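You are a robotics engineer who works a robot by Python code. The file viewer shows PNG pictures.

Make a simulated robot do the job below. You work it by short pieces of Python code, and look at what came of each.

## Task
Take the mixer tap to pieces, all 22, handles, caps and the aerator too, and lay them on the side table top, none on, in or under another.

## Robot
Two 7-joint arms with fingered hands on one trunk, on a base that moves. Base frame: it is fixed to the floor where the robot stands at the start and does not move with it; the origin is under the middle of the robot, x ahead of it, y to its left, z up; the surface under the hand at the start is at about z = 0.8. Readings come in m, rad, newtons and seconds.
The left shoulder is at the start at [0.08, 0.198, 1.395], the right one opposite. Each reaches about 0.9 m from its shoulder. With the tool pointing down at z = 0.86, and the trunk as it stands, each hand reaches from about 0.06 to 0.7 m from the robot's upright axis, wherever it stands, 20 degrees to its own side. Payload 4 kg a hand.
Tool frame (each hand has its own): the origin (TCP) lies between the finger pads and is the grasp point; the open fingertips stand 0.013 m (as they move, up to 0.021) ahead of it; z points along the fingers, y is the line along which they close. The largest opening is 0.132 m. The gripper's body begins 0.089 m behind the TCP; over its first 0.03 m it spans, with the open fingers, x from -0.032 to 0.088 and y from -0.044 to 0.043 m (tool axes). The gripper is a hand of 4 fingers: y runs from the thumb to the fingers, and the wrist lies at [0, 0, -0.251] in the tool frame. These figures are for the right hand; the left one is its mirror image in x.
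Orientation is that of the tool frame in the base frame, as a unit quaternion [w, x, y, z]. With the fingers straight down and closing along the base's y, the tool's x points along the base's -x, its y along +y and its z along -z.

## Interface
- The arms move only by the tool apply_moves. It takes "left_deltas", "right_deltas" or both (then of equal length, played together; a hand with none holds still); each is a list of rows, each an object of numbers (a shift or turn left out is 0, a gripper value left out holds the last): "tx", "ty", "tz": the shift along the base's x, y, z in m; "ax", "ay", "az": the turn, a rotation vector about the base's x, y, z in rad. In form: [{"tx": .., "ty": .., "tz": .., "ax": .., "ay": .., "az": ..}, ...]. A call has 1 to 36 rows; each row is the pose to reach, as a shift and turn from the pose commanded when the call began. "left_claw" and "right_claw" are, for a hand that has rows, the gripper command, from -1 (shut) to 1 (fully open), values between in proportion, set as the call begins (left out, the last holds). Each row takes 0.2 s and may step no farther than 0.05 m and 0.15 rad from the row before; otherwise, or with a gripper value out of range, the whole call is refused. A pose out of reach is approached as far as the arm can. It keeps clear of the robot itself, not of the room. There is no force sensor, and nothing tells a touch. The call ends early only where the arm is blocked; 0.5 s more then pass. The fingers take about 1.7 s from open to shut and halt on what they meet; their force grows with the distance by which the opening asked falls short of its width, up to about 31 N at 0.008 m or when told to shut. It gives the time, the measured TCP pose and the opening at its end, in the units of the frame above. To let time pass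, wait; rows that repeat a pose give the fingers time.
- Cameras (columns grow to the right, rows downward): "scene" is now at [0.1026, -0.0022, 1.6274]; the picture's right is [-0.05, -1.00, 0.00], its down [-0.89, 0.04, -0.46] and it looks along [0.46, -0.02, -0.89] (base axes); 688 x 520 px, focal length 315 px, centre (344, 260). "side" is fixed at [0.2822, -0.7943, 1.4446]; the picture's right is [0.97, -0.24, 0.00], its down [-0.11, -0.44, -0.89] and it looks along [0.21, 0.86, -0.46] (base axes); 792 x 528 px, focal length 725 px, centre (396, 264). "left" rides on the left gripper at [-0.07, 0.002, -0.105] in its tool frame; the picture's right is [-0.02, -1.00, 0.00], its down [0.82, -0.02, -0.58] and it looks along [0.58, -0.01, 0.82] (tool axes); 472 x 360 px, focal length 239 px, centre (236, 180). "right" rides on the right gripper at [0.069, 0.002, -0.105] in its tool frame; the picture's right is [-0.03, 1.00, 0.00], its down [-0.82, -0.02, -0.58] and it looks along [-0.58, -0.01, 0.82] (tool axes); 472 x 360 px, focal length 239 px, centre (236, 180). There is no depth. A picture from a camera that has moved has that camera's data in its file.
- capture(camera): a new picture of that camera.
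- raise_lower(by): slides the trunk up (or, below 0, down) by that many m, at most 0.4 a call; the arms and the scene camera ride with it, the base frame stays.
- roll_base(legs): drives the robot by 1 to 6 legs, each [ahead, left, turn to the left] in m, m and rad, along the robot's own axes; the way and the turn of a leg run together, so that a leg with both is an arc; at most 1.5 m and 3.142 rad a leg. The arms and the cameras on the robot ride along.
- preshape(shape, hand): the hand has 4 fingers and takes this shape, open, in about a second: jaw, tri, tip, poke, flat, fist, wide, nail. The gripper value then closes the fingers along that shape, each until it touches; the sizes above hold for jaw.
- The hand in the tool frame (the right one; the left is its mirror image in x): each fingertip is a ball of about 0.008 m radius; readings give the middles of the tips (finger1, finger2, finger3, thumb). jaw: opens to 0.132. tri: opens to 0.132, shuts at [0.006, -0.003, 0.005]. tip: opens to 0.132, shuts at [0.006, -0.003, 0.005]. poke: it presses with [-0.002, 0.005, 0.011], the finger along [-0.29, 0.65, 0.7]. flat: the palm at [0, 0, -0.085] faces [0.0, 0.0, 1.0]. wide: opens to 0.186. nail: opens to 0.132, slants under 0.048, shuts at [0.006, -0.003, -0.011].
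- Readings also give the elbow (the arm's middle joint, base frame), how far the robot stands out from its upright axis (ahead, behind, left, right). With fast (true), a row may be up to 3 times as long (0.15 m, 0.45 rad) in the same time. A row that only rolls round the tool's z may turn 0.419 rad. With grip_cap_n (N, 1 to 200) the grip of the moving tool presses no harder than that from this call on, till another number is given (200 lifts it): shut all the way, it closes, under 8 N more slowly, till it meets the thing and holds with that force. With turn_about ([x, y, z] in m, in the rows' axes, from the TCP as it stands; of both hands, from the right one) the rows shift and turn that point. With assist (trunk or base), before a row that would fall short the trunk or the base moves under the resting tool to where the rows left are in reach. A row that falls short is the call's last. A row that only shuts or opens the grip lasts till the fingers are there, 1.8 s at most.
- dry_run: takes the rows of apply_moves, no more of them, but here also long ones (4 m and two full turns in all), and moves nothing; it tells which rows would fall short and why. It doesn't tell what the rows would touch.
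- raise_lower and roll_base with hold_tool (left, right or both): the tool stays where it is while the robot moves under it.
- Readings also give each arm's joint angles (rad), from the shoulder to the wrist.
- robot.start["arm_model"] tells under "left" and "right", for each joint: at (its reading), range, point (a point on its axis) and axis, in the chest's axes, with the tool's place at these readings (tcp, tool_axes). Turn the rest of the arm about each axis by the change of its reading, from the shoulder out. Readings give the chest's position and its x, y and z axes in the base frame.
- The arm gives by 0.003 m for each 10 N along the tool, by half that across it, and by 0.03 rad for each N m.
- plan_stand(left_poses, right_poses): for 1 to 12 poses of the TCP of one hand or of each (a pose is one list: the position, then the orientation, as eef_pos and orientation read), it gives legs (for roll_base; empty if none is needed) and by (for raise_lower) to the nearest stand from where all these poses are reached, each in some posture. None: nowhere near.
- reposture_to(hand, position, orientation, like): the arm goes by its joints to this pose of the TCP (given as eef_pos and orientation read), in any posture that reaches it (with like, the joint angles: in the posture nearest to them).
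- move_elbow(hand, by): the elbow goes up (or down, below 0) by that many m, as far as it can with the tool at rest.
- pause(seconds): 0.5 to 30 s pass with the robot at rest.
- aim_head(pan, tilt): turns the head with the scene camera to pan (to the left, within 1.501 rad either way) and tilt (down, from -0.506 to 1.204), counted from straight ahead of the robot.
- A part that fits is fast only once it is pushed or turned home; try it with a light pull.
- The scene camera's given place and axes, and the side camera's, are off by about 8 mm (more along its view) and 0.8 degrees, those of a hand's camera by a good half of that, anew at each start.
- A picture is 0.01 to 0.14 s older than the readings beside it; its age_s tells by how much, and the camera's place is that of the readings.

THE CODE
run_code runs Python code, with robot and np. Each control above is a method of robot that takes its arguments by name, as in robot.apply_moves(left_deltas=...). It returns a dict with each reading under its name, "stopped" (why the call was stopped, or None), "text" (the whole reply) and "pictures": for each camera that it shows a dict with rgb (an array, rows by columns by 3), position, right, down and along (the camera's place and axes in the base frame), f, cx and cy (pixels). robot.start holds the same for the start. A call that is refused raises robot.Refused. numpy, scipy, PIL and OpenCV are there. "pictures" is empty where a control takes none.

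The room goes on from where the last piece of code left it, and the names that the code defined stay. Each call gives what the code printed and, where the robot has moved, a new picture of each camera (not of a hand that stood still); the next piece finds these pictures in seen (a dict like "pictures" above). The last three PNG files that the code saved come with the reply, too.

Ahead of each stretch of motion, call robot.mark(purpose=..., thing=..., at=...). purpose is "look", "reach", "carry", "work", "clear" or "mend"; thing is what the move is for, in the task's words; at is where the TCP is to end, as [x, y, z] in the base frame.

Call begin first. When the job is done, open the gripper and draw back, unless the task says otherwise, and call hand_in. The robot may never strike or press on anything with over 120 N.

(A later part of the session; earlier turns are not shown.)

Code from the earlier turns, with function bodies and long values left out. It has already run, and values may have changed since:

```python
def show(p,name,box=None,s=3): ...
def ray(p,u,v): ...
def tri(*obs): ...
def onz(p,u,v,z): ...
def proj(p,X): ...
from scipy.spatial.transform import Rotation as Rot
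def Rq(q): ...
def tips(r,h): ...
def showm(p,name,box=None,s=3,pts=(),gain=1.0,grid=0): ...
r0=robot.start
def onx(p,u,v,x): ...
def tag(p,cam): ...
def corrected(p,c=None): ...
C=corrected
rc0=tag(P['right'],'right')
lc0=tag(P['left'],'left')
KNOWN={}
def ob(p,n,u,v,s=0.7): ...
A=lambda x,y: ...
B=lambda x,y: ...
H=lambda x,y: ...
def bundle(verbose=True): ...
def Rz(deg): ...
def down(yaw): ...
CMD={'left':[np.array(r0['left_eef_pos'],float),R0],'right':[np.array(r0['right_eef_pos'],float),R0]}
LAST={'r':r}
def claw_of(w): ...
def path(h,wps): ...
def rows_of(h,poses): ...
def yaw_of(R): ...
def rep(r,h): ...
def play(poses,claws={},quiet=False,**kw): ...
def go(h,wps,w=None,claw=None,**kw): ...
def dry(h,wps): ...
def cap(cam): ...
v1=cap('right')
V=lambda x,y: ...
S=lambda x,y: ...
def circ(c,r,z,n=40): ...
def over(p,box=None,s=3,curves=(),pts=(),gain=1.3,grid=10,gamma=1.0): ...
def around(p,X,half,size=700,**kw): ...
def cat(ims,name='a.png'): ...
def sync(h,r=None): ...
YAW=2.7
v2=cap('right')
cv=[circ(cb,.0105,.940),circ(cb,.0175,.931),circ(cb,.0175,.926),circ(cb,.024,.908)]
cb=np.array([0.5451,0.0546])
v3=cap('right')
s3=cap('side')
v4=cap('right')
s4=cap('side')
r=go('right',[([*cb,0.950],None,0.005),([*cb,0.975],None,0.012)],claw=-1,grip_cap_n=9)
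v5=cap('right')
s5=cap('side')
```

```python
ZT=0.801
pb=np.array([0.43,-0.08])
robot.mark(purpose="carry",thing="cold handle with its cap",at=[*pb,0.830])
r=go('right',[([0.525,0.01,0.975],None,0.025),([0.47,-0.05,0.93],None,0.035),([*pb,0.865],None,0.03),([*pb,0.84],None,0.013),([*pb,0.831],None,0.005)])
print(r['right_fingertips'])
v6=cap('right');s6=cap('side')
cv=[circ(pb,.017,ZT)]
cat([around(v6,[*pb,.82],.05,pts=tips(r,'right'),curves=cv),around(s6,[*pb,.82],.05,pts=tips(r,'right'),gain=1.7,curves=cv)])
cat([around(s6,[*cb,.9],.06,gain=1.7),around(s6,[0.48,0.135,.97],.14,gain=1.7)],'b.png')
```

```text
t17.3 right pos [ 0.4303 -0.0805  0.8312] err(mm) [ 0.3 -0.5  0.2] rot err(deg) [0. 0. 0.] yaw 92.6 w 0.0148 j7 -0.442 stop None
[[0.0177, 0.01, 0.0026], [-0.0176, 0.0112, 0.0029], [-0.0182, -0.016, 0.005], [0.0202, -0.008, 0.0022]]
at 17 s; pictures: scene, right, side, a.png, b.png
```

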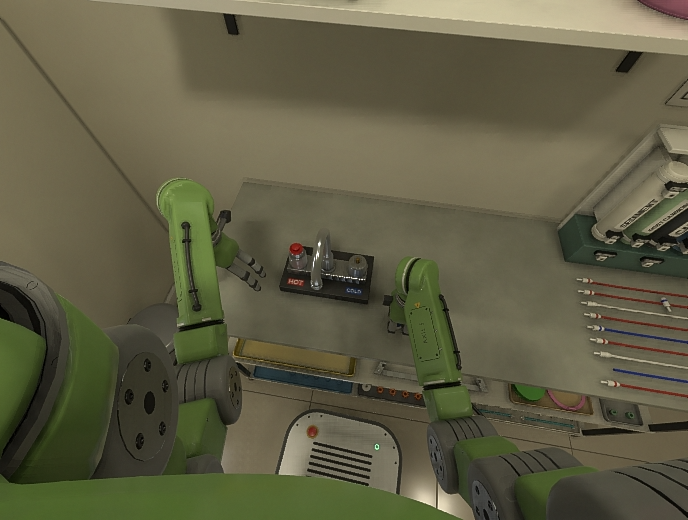

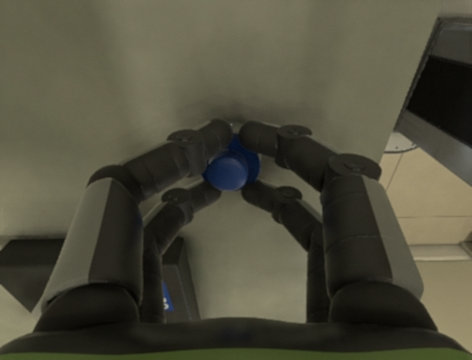

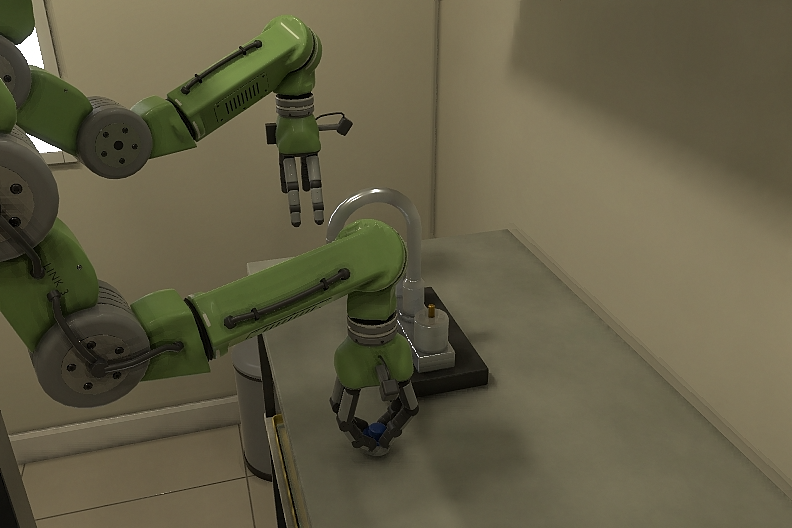

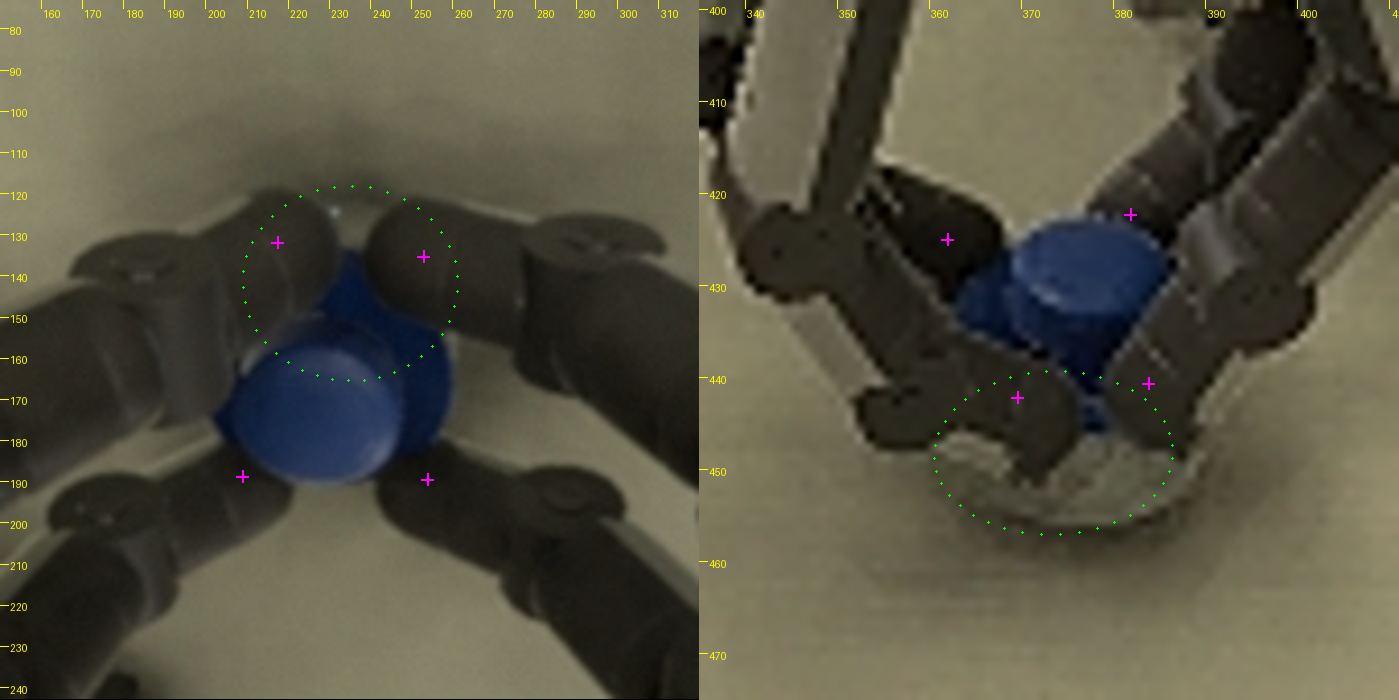

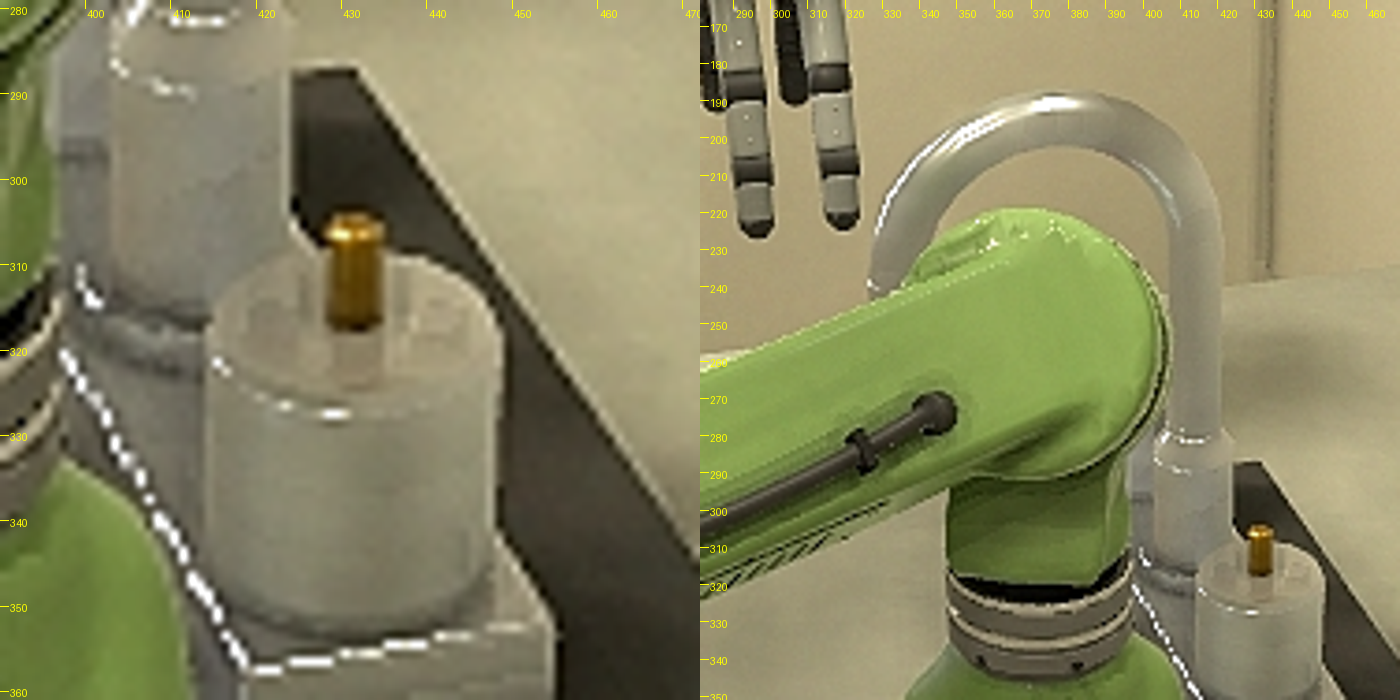

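```python
r=go('right',[([*pb,0.829],None)])
robot.mark(purpose="clear",thing="cold handle with its cap",at=[*pb,0.829])
r=go('right',[([*pb,0.829],None)],w=0.045)
print(r['right_fingertips'])
v7=cap('right');s7=cap('side')
cat([around(v7,[*pb,.82],.05,pts=tips(r,'right')),around(s7,[*pb,.82],.05,pts=tips(r,'right'),gain=1.7)])
```

```text
t17.9 right pos [ 0.4305 -0.081   0.8296] err(mm) [ 0.5 -1.   0.6] rot err(deg) [0. 0. 0.] yaw 92.6 w 0.0148 j7 -0.436 stop None
t19.1 right pos [ 0.4305 -0.0811  0.8298] err(mm) [ 0.5 -1.1  0.8] rot err(deg) [0. 0. 0.] yaw 92.6 w 0.045 j7 -0.436 stop None
[[0.0178, 0.0308, 0.0051], [-0.0183, 0.03, 0.0048], [-0.0182, -0.0312, 0.0049], [0.0187, -0.0303, 0.0057]]
at 19 s; pictures: scene, right, side, a.png
```

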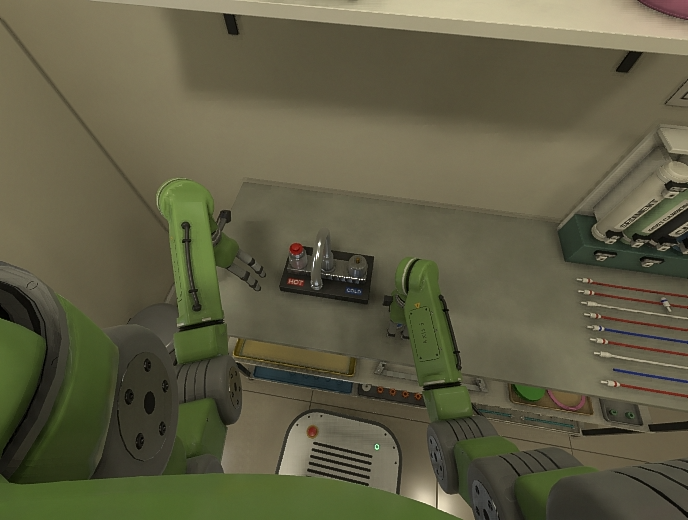

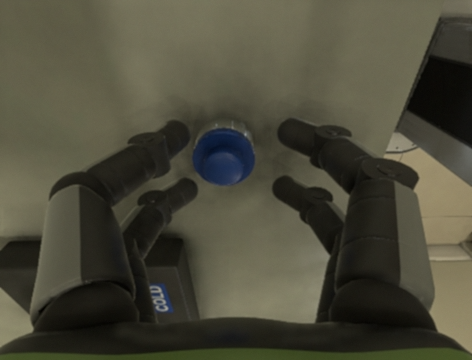

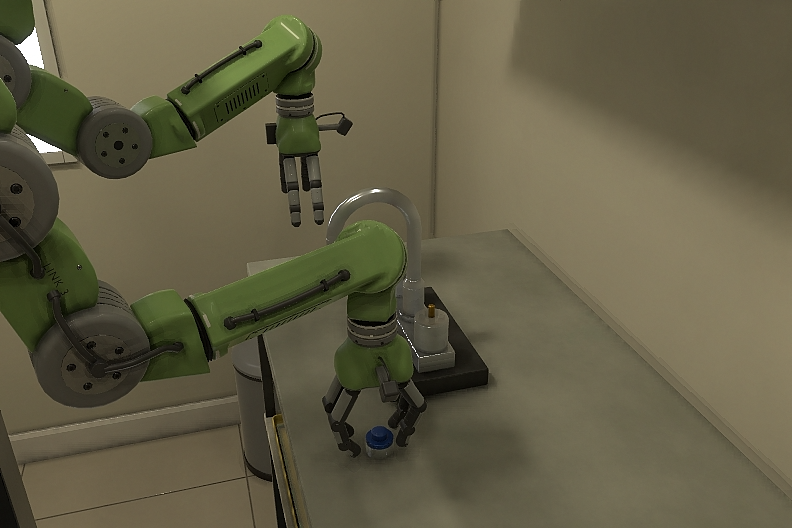

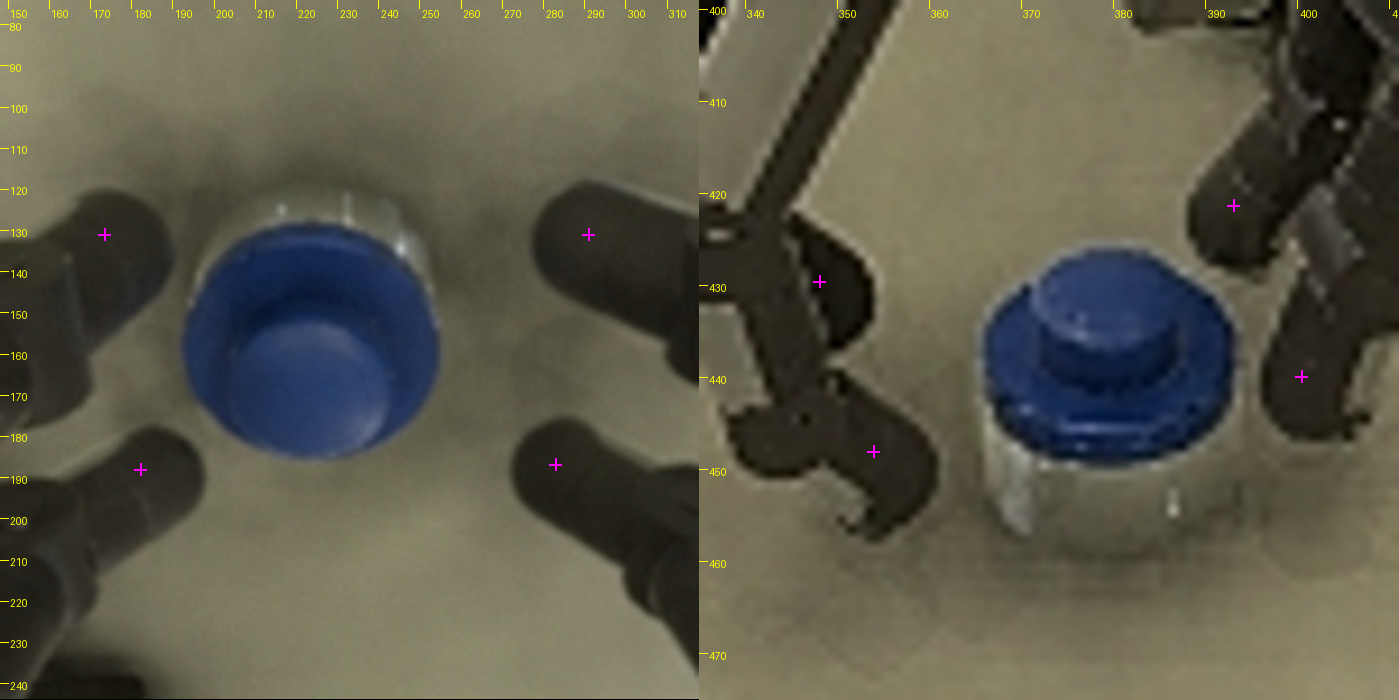

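```python
kb,e=tri((C(v7),223.5,168),(C(s7),379,431));print(kb,e)
cat([around(v7,kb,.04,curves=[circ(kb,.0105,kb[2]),circ(kb,.0105,kb[2]-.008),circ(kb,.0175,kb[2]-.008),circ(kb,.017,ZT)]),around(s7,kb,.04,gain=1.7,curves=[circ(kb,.0105,kb[2]),circ(kb,.0105,kb[2]-.008),circ(kb,.0175,kb[2]-.008),circ(kb,.017,ZT)])],'b.png')
robot.mark(purpose="reach",thing="blue cap",at=[kb[0],kb[1]+0.018,0.83])
r=robot.preshape(shape='nail',hand='right');LAST['r']=r
sync('right')
def tcp_for(X,R,off): return np.array(X,float)-R.apply(off)
Rr=down(90+YAW)
r=go('right',[(tcp_for([kb[0],kb[1],0.848],Rr,[0.018,0,0]),Rr,0.008)],w=0.033)
r=go('right',[(None,None)])
print(r['right_fingertips'])
v8=cap('right');s8=cap('side')
cat([around(v8,CMD['right'][0],.05,pts=tips(r,'right')),around(s8,CMD['right'][0],.06,pts=tips(r,'right'),gain=1.9)])
```

```text
[ 0.4365 -0.0795  0.8283] [0.0012, 0.0012]
t22.2 right pos [ 0.4366 -0.0603  0.8483] err(mm) [0.9 1.2 0.3] rot err(deg) [-0.2 -0.   0.5] yaw 93.2 w 0.0415 j7 -0.443 stop None
t23.1 right pos [ 0.4366 -0.0602  0.8484] err(mm) [0.9 1.3 0.4] rot err(deg) [-0.2 -0.   0.5] yaw 93.2 w 0.0324 j7 -0.443 stop None
[[0.018, 0.0241, -0.011], [-0.0183, 0.0237, -0.0105], [-0.0177, -0.0248, -0.0109], [0.0194, -0.0252, -0.0101]]
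at 23 s; pictures: scene, right, side, b.png, a.png
```

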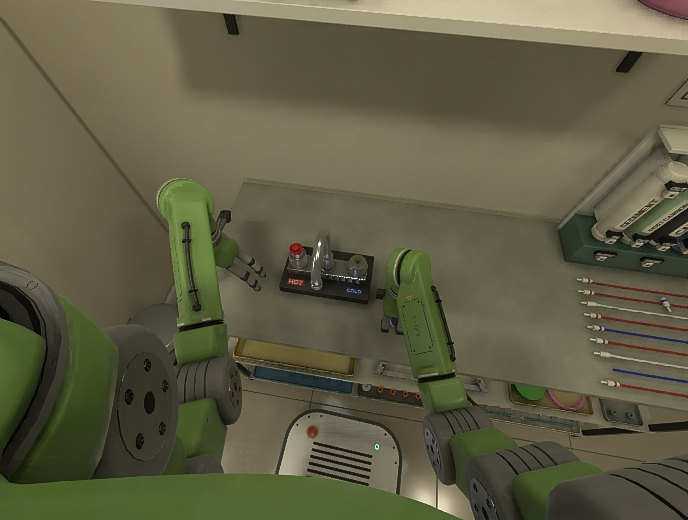

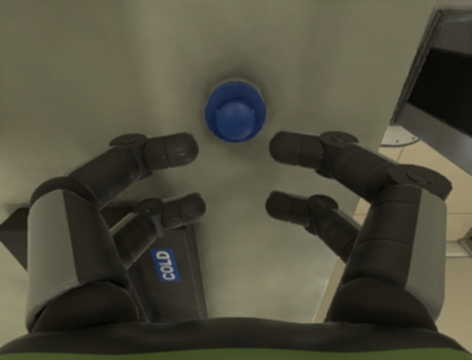

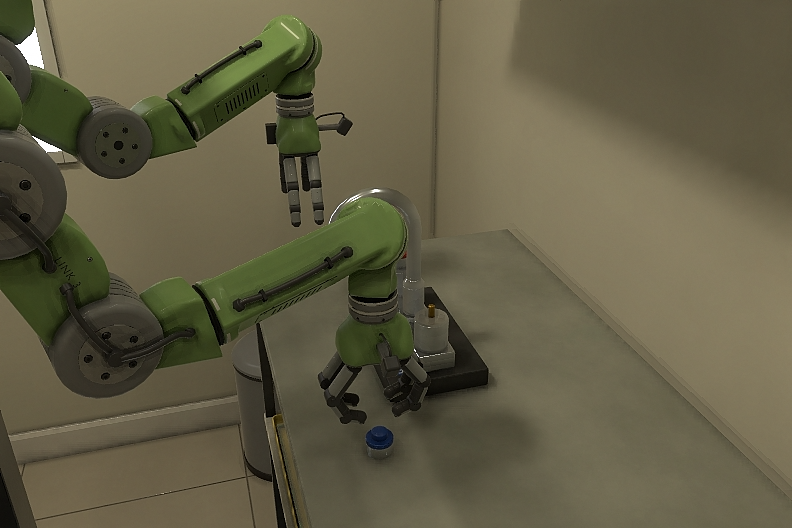

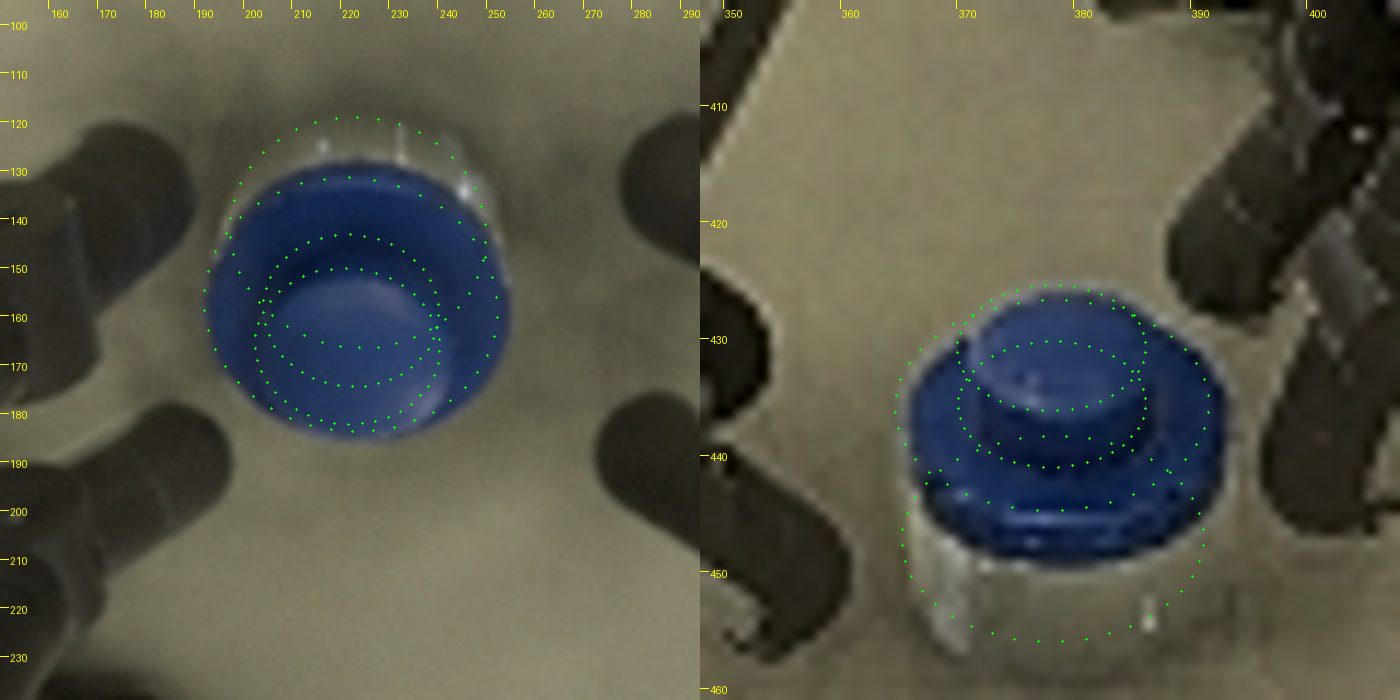

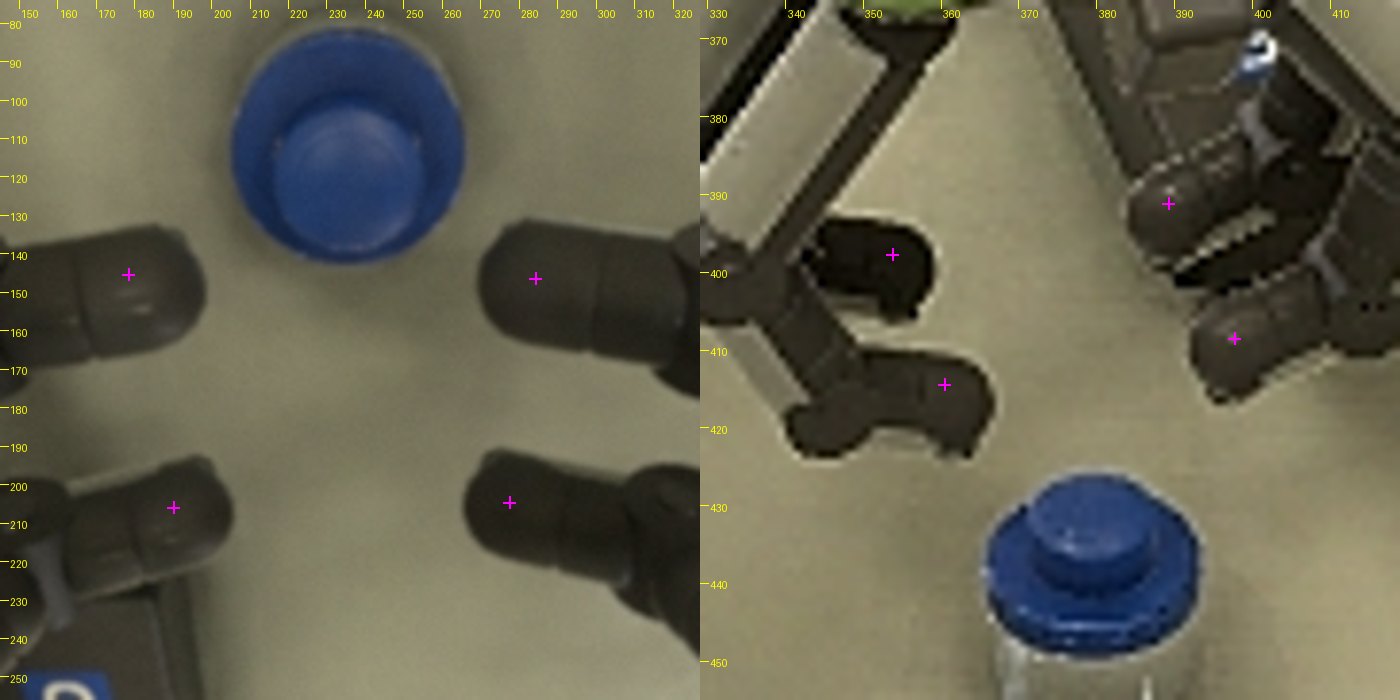

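```python
T7=Rq(r['right_orientation']) # placeholder
T7=down(92.6).apply(np.array([[0.018,0.0305,0.005],[-0.018,0.0305,0.005],[-0.018,-0.0305,0.005],[0.018,-0.0305,0.005]]))+[0.4305,-0.0811,0.8298]
for i,X in enumerate(T7): KNOWN['T7_%d'%i]=X
ob(s7,'T7_0',354.9,449.8);ob(s7,'T7_3',401.9,441.0);ob(s7,'T7_2',393.6,422.9)
ob(v7,'T7_3',174.5,135,1);ob(v7,'T7_0',291.5,132.5,1);ob(v7,'T7_2',184.5,189.5,1);ob(v7,'T7_1',285,188,1)
ob(v7,'kb',223.5,169,0.7);ob(v8,'kb',235.2,120.8,0.7);ob(s7,'kb',379,431.2,0.5)
ob(v2,'blue',234.3,176,0.7)
PT=bundle()
kb=PT['kb']
cv=[circ(kb,.0105,kb[2]),circ(kb,.0105,kb[2]-.008),circ(kb,.0175,kb[2]-.008),circ(kb,.0175,kb[2]-.012),circ(kb,.017,0.800)]
cat([around(v8,kb,.03,curves=cv),around(s7,kb-[0,0,.01],.03,gain=1.7,curves=cv)],'b.png')
```

```text
scene [-0.0285  0.0111 -0.0091  0.0015 -0.0006 -0.0062]
side [-0.0067  0.0049  0.0022 -0.0022 -0.008  -0.006 ]
left [-0. -0. -0.  0.  0. -0.]
right [-0.0075  0.0012 -0.001   0.0017  0.0016 -0.0069]
bBRt [0.6205 0.013  0.8321]
bFLt [0.4642 0.2676 0.8271]
bFRb [0.4741 0.0081 0.8032]
bFRt [0.4739 0.0084 0.8299]
blue [0.5455 0.0543 0.9398]
kb [ 0.4363 -0.0801  0.8302]
red [0.5379 0.2243 0.9409]
tBL [0.8644 0.5384 0.794 ]
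yBRt [0.5741 0.0262 0.8589]
yFLt [0.5125 0.2531 0.8552]
yFRt [0.5192 0.024  0.8614]
res side blue [0.1 1.5]
res right T1_3 [1.5 1.5]
res right kb [-1.2 -0.2]
at 23 s; pictures: b.png
```

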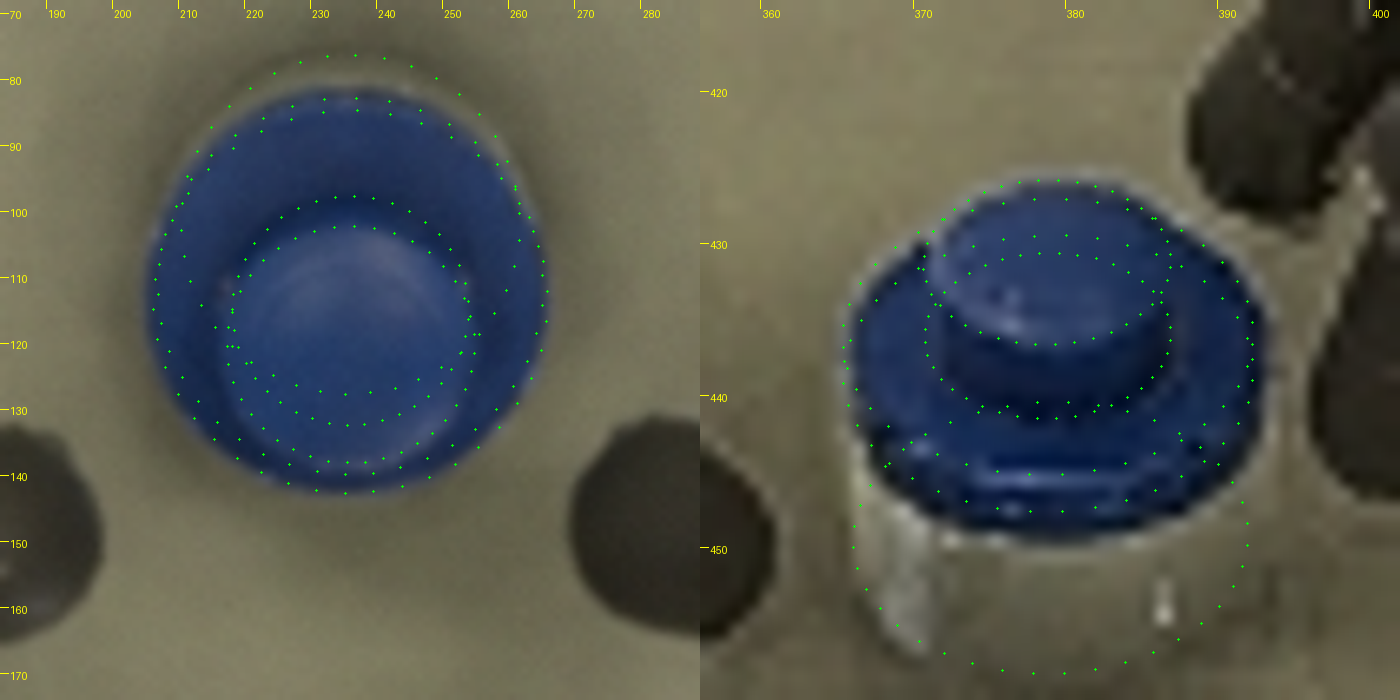

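```python
ZT=0.800
def grip(h,n,rows=1,claw=-1):
    r=play({h:[tuple(CMD[h])]*rows},{h:claw},grip_cap_n=n)
    print(r[h+'_fingertips']);return r
def look(h,X,half=.05,name='a.png',curves=(),r=None,g=1.7,ft=True):
    r=r or LAST['r'];v=cap(h);s=cap('side');t=tips(r,h) if ft else ()
    cat([around(v,X,half,pts=t,curves=curves),around(s,X,half,pts=t,gain=g,curves=curves)],name)
    return v,s
r=robot.preshape(shape='jaw',hand='right');LAST['r']=r
sync('right')
g=tcp_for([kb[0],kb[1],0.8345],Rr,[0.018,0,0])
r=go('right',[(g+[0,0,.012],Rr,0.001),(g,None,0.004)],w=0.038)
v9,s9=look('right',kb,name='b.png')
```

```text
t25.7 right pos [ 0.435  -0.0609  0.8311] err(mm) [-0.5  1.2 -3.4] rot err(deg) [ 0.4 -0.2 -0.1] yaw 92.6 w 0.0457 j7 -0.396 stop None
at 26 s; pictures: scene, right, side, b.png
```

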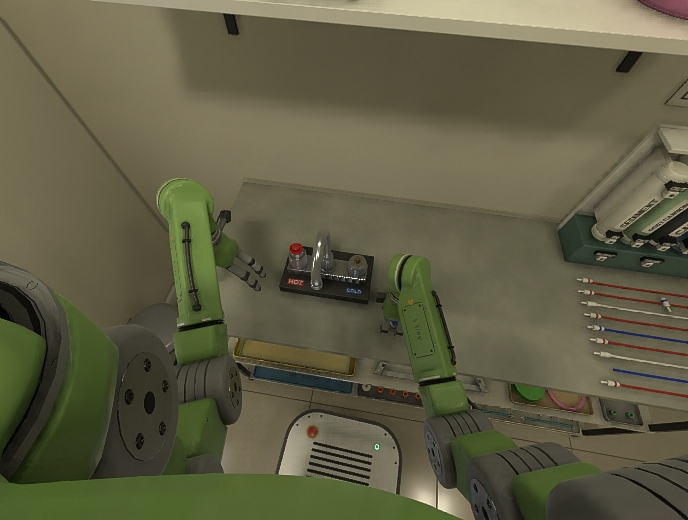

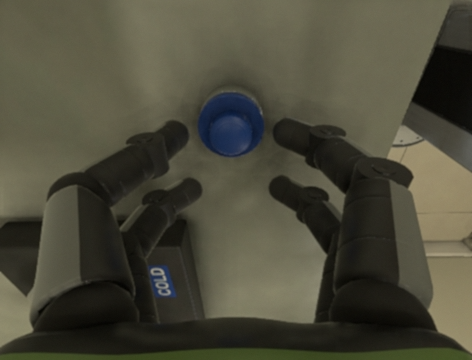

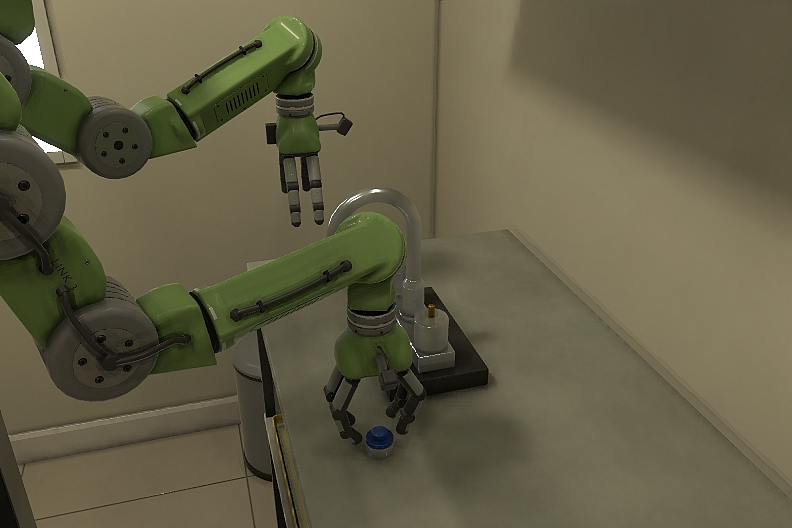

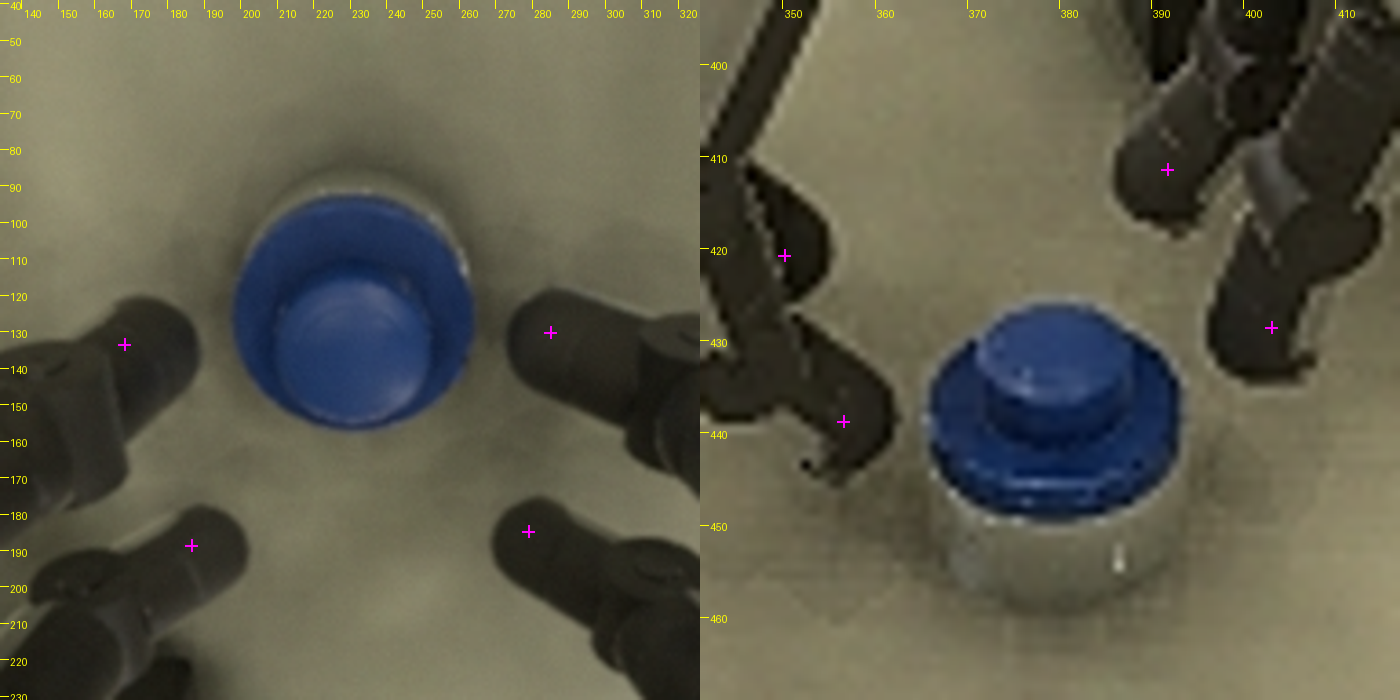

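```python
def camM(p):
    M=np.array([p['right'],p['down'],p['along']]).T;u,_,vt=np.linalg.svd(M);return u@vt
MOUNT={}
for h,p in (('right',rc0),('left',lc0)):
    R=Rq(r0[h+'_orientation']);MOUNT[h]=(R.inv().apply(np.array(p['position'])-r0[h+'_eef_pos']),R.inv().as_matrix()@camM(p))
    print(h,MOUNT[h][0].round(4))
def pose_from(p):
    t,M=MOUNT[p['cam']];R=Rot.from_matrix(camM(p)@M.T);return np.array(p['position'])-R.apply(t),R
for p in (v1,v2,v3,v7,v8,v9,cap('right')):
    x,R=pose_from(p);print(x.round(4),round(yaw_of(R),2))
print(r['text'])
```

```text
right [ 0.0703  0.0014 -0.1036]
left [-0.0695  0.0017 -0.1046]
[ 0.5424 -0.0108  0.9856] 89.9
[0.5459 0.0533 0.9362] 92.82
[0.5451 0.0559 0.9355] 92.76
[ 0.4299 -0.0787  0.83  ] 92.85
[ 0.4369 -0.0586  0.8485] 93.22
[ 0.4337 -0.0605  0.8345] 92.76
[ 0.4337 -0.0605  0.8345] 92.76
t: 25.7
left_eef_pos: [0.4013, 0.3432, 0.9879]
left_orientation: [-0.001, 0.0, 1.0, -0.001]
left_gripper_width: 0.132
left_shape: jaw
left_fingertips: [[-0.0175, 0.0748, 0.0046], [0.0181, 0.0739, 0.0051], [0.0179, -0.0739, 0.0056], [-0.0178, -0.0743, 0.0049]]
left_joint angles: [0.424, -0.487, 1.171, 1.283, 1.047, -2.58, 2.192]
left_elbow: [0.1304, 0.2204, 1.1525]
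right_eef_pos: [0.435, -0.0609, 0.8311]
right_orientation: [-0.004, 0.723, -0.691, -0.001]
right_gripper_width: 0.0457
right_shape: jaw
right_fingertips: [[0.0185, 0.0291, 0.0064], [-0.0179, 0.0288, 0.0062], [-0.0184, -0.0289, 0.0046], [0.0187, -0.0335, 0.005]]
right_joint angles: [-0.363, 0.096, 0.007, 1.599, 2.435, 2.094, -0.396]
right_elbow: [0.1436, -0.1728, 1.0797]
right joints allow a turn about the tool's z of: [3.316, -2.618]
trunk travel left (down, up): [-0.82, 0.02]
robot x, y, heading: [0.0028, 0.0007, 0.003]
stands out: [0.504, 0.275, 0.426, 0.284]
chest position: [0.0021, 0.0007, 1.4104]
chest axes: [[1.0, 0.0, -0.0017], [0.0, 1.0, -0.0006], [0.0017, 0.0006, 1.0]]
head pan, tilt: [0.199, 1.002]
at 26 s; pictures: none, as the robot has not moved
```

```python
MOUNT['right']=(np.array([0.0695,0.0018,-0.1046]),MOUNT['right'][1])
CMD['right'][0]=np.array([0.4347,-0.0612,0.832])
robot.mark(purpose="work",thing="blue cap",at=list(g))
r=go('right',[(g,None)],w=0.03)
print(pose_from(cap('right'))[0].round(4))
r=grip('right',8)
v10,s10=look('right',kb)
print(pose_from(v10)[0].round(4))
```

```text
t26.5 right pos [ 0.4352 -0.0624  0.8356] err(mm) [-0.3 -0.3  1.1] rot err(deg) [ 0.4 -0.2 -0.1] yaw 92.6 w 0.0327 j7 -0.405 stop None
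[ 0.4368 -0.0621  0.8367]
t27.4 right pos [ 0.4351 -0.0627  0.8355] err(mm) [-0.4 -0.6  1. ] rot err(deg) [ 0.4 -0.2 -0.1] yaw 92.6 w 0.0222 j7 -0.405 stop None
[[0.0182, 0.0207, 0.0045], [-0.0187, 0.0102, 0.0053], [-0.0183, -0.0101, 0.005], [0.0193, -0.0239, 0.0051]]
[ 0.4368 -0.0623  0.8365]
at 28 s; pictures: scene, right, side, a.png
```

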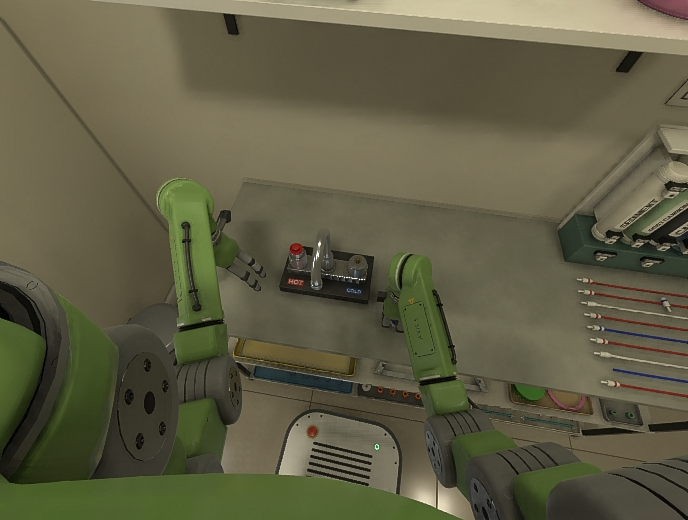

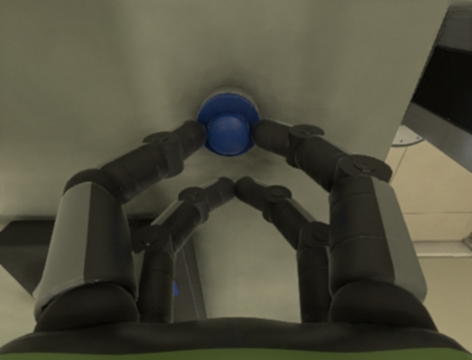

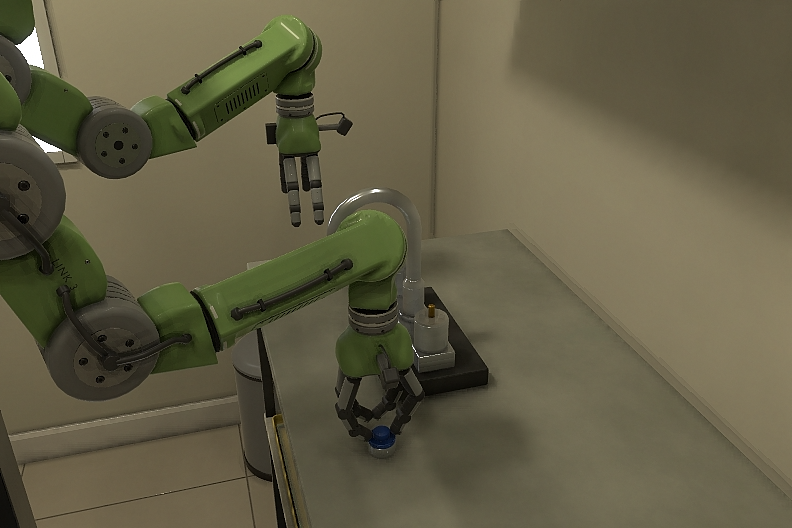

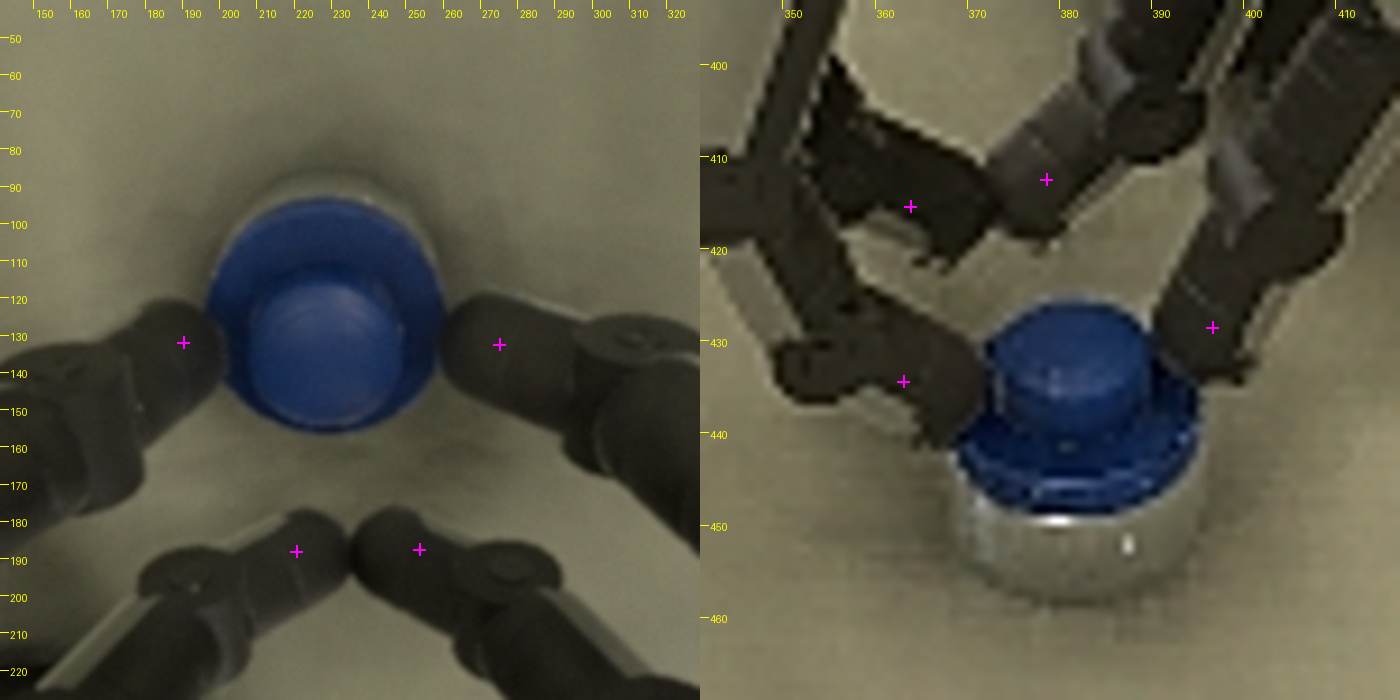

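```python
r=go('right',[(g+[0,0,.015],None,0.005)])
print(r['right_fingertips'])
v11,s11=look('right',kb)
```

```text
t29.1 right pos [ 0.4354 -0.0629  0.8511] err(mm) [-0.1 -0.8  1.6] rot err(deg) [ 0.4 -0.2 -0.1] yaw 92.6 w 0.0102 j7 -0.449 stop None
[[0.0182, 0.0142, 0.0053], [-0.018, 0.0053, 0.0051], [-0.0177, -0.0061, 0.0053], [0.018, -0.0194, 0.0054]]
at 29 s; pictures: scene, right, side, a.png
```

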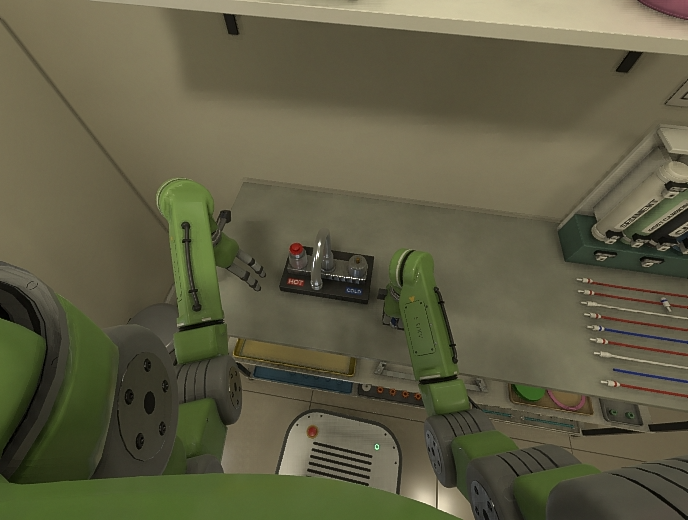

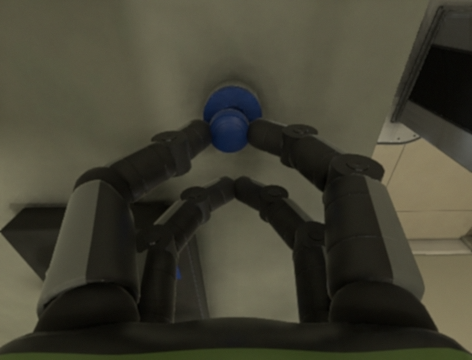

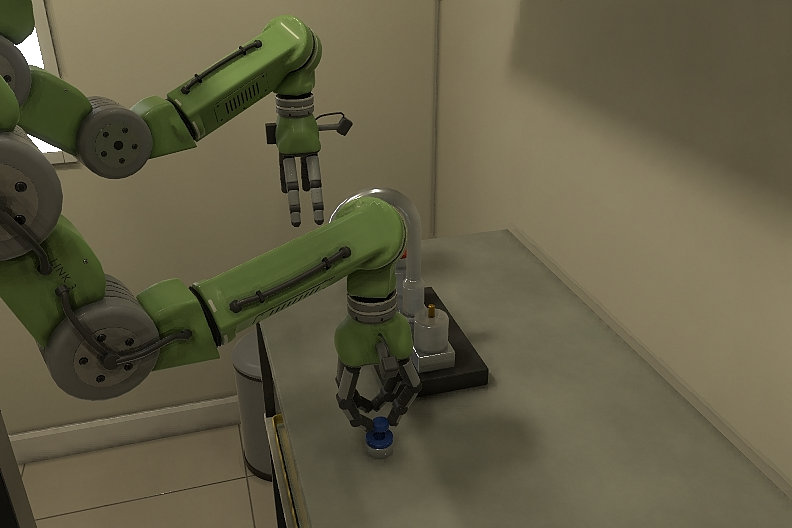

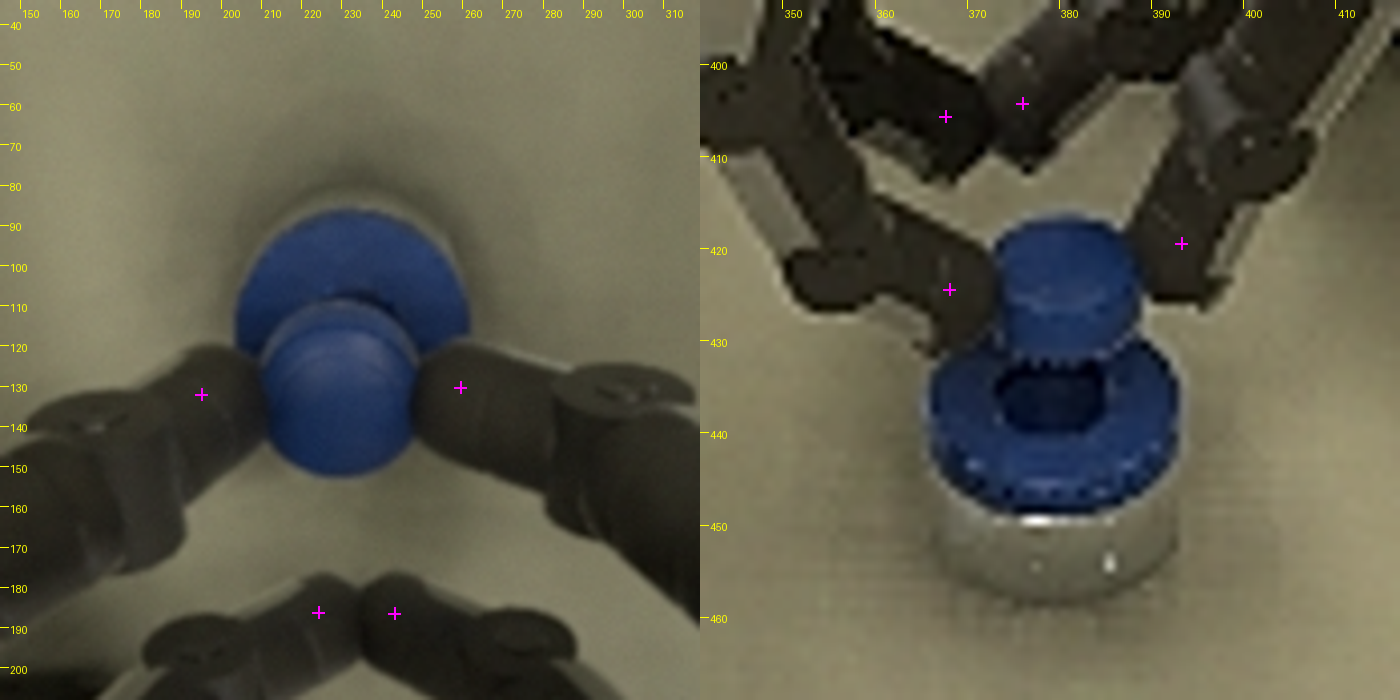

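```python
PLACED={'cold handle':np.array([0.4363,-0.0801])}
def settle(h,k=0.35):
    r=LAST['r'];CMD[h][0]=CMD[h][0]+k*(np.array(r[h+'_eef_pos'])-CMD[h][0])
tg=tcp_for([0.44,-0.17,0.8175],Rr,[0.018,0,0])
robot.mark(purpose="carry",thing="blue cap",at=list(tg))
settle('right',0.6)
r=go('right',[(g+[0,0.004,.045],None,0.015)])
v12,s12=look('right',[kb[0],kb[1],.82],.035,ft=False,g=2.2)
cat([around(v12,[kb[0],kb[1],.82],.03,gain=3),around(s12,[kb[0],kb[1],.85],.05,gain=2.5)],'b.png')
```

```text
t29.8 right pos [ 0.4362 -0.0586  0.8802] err(mm) [ 0.7 -0.5  0.7] rot err(deg) [ 0.3 -0.3 -0.1] yaw 92.6 w 0.0102 j7 -0.532 stop None
at 30 s; pictures: scene, right, side, a.png, b.png
```

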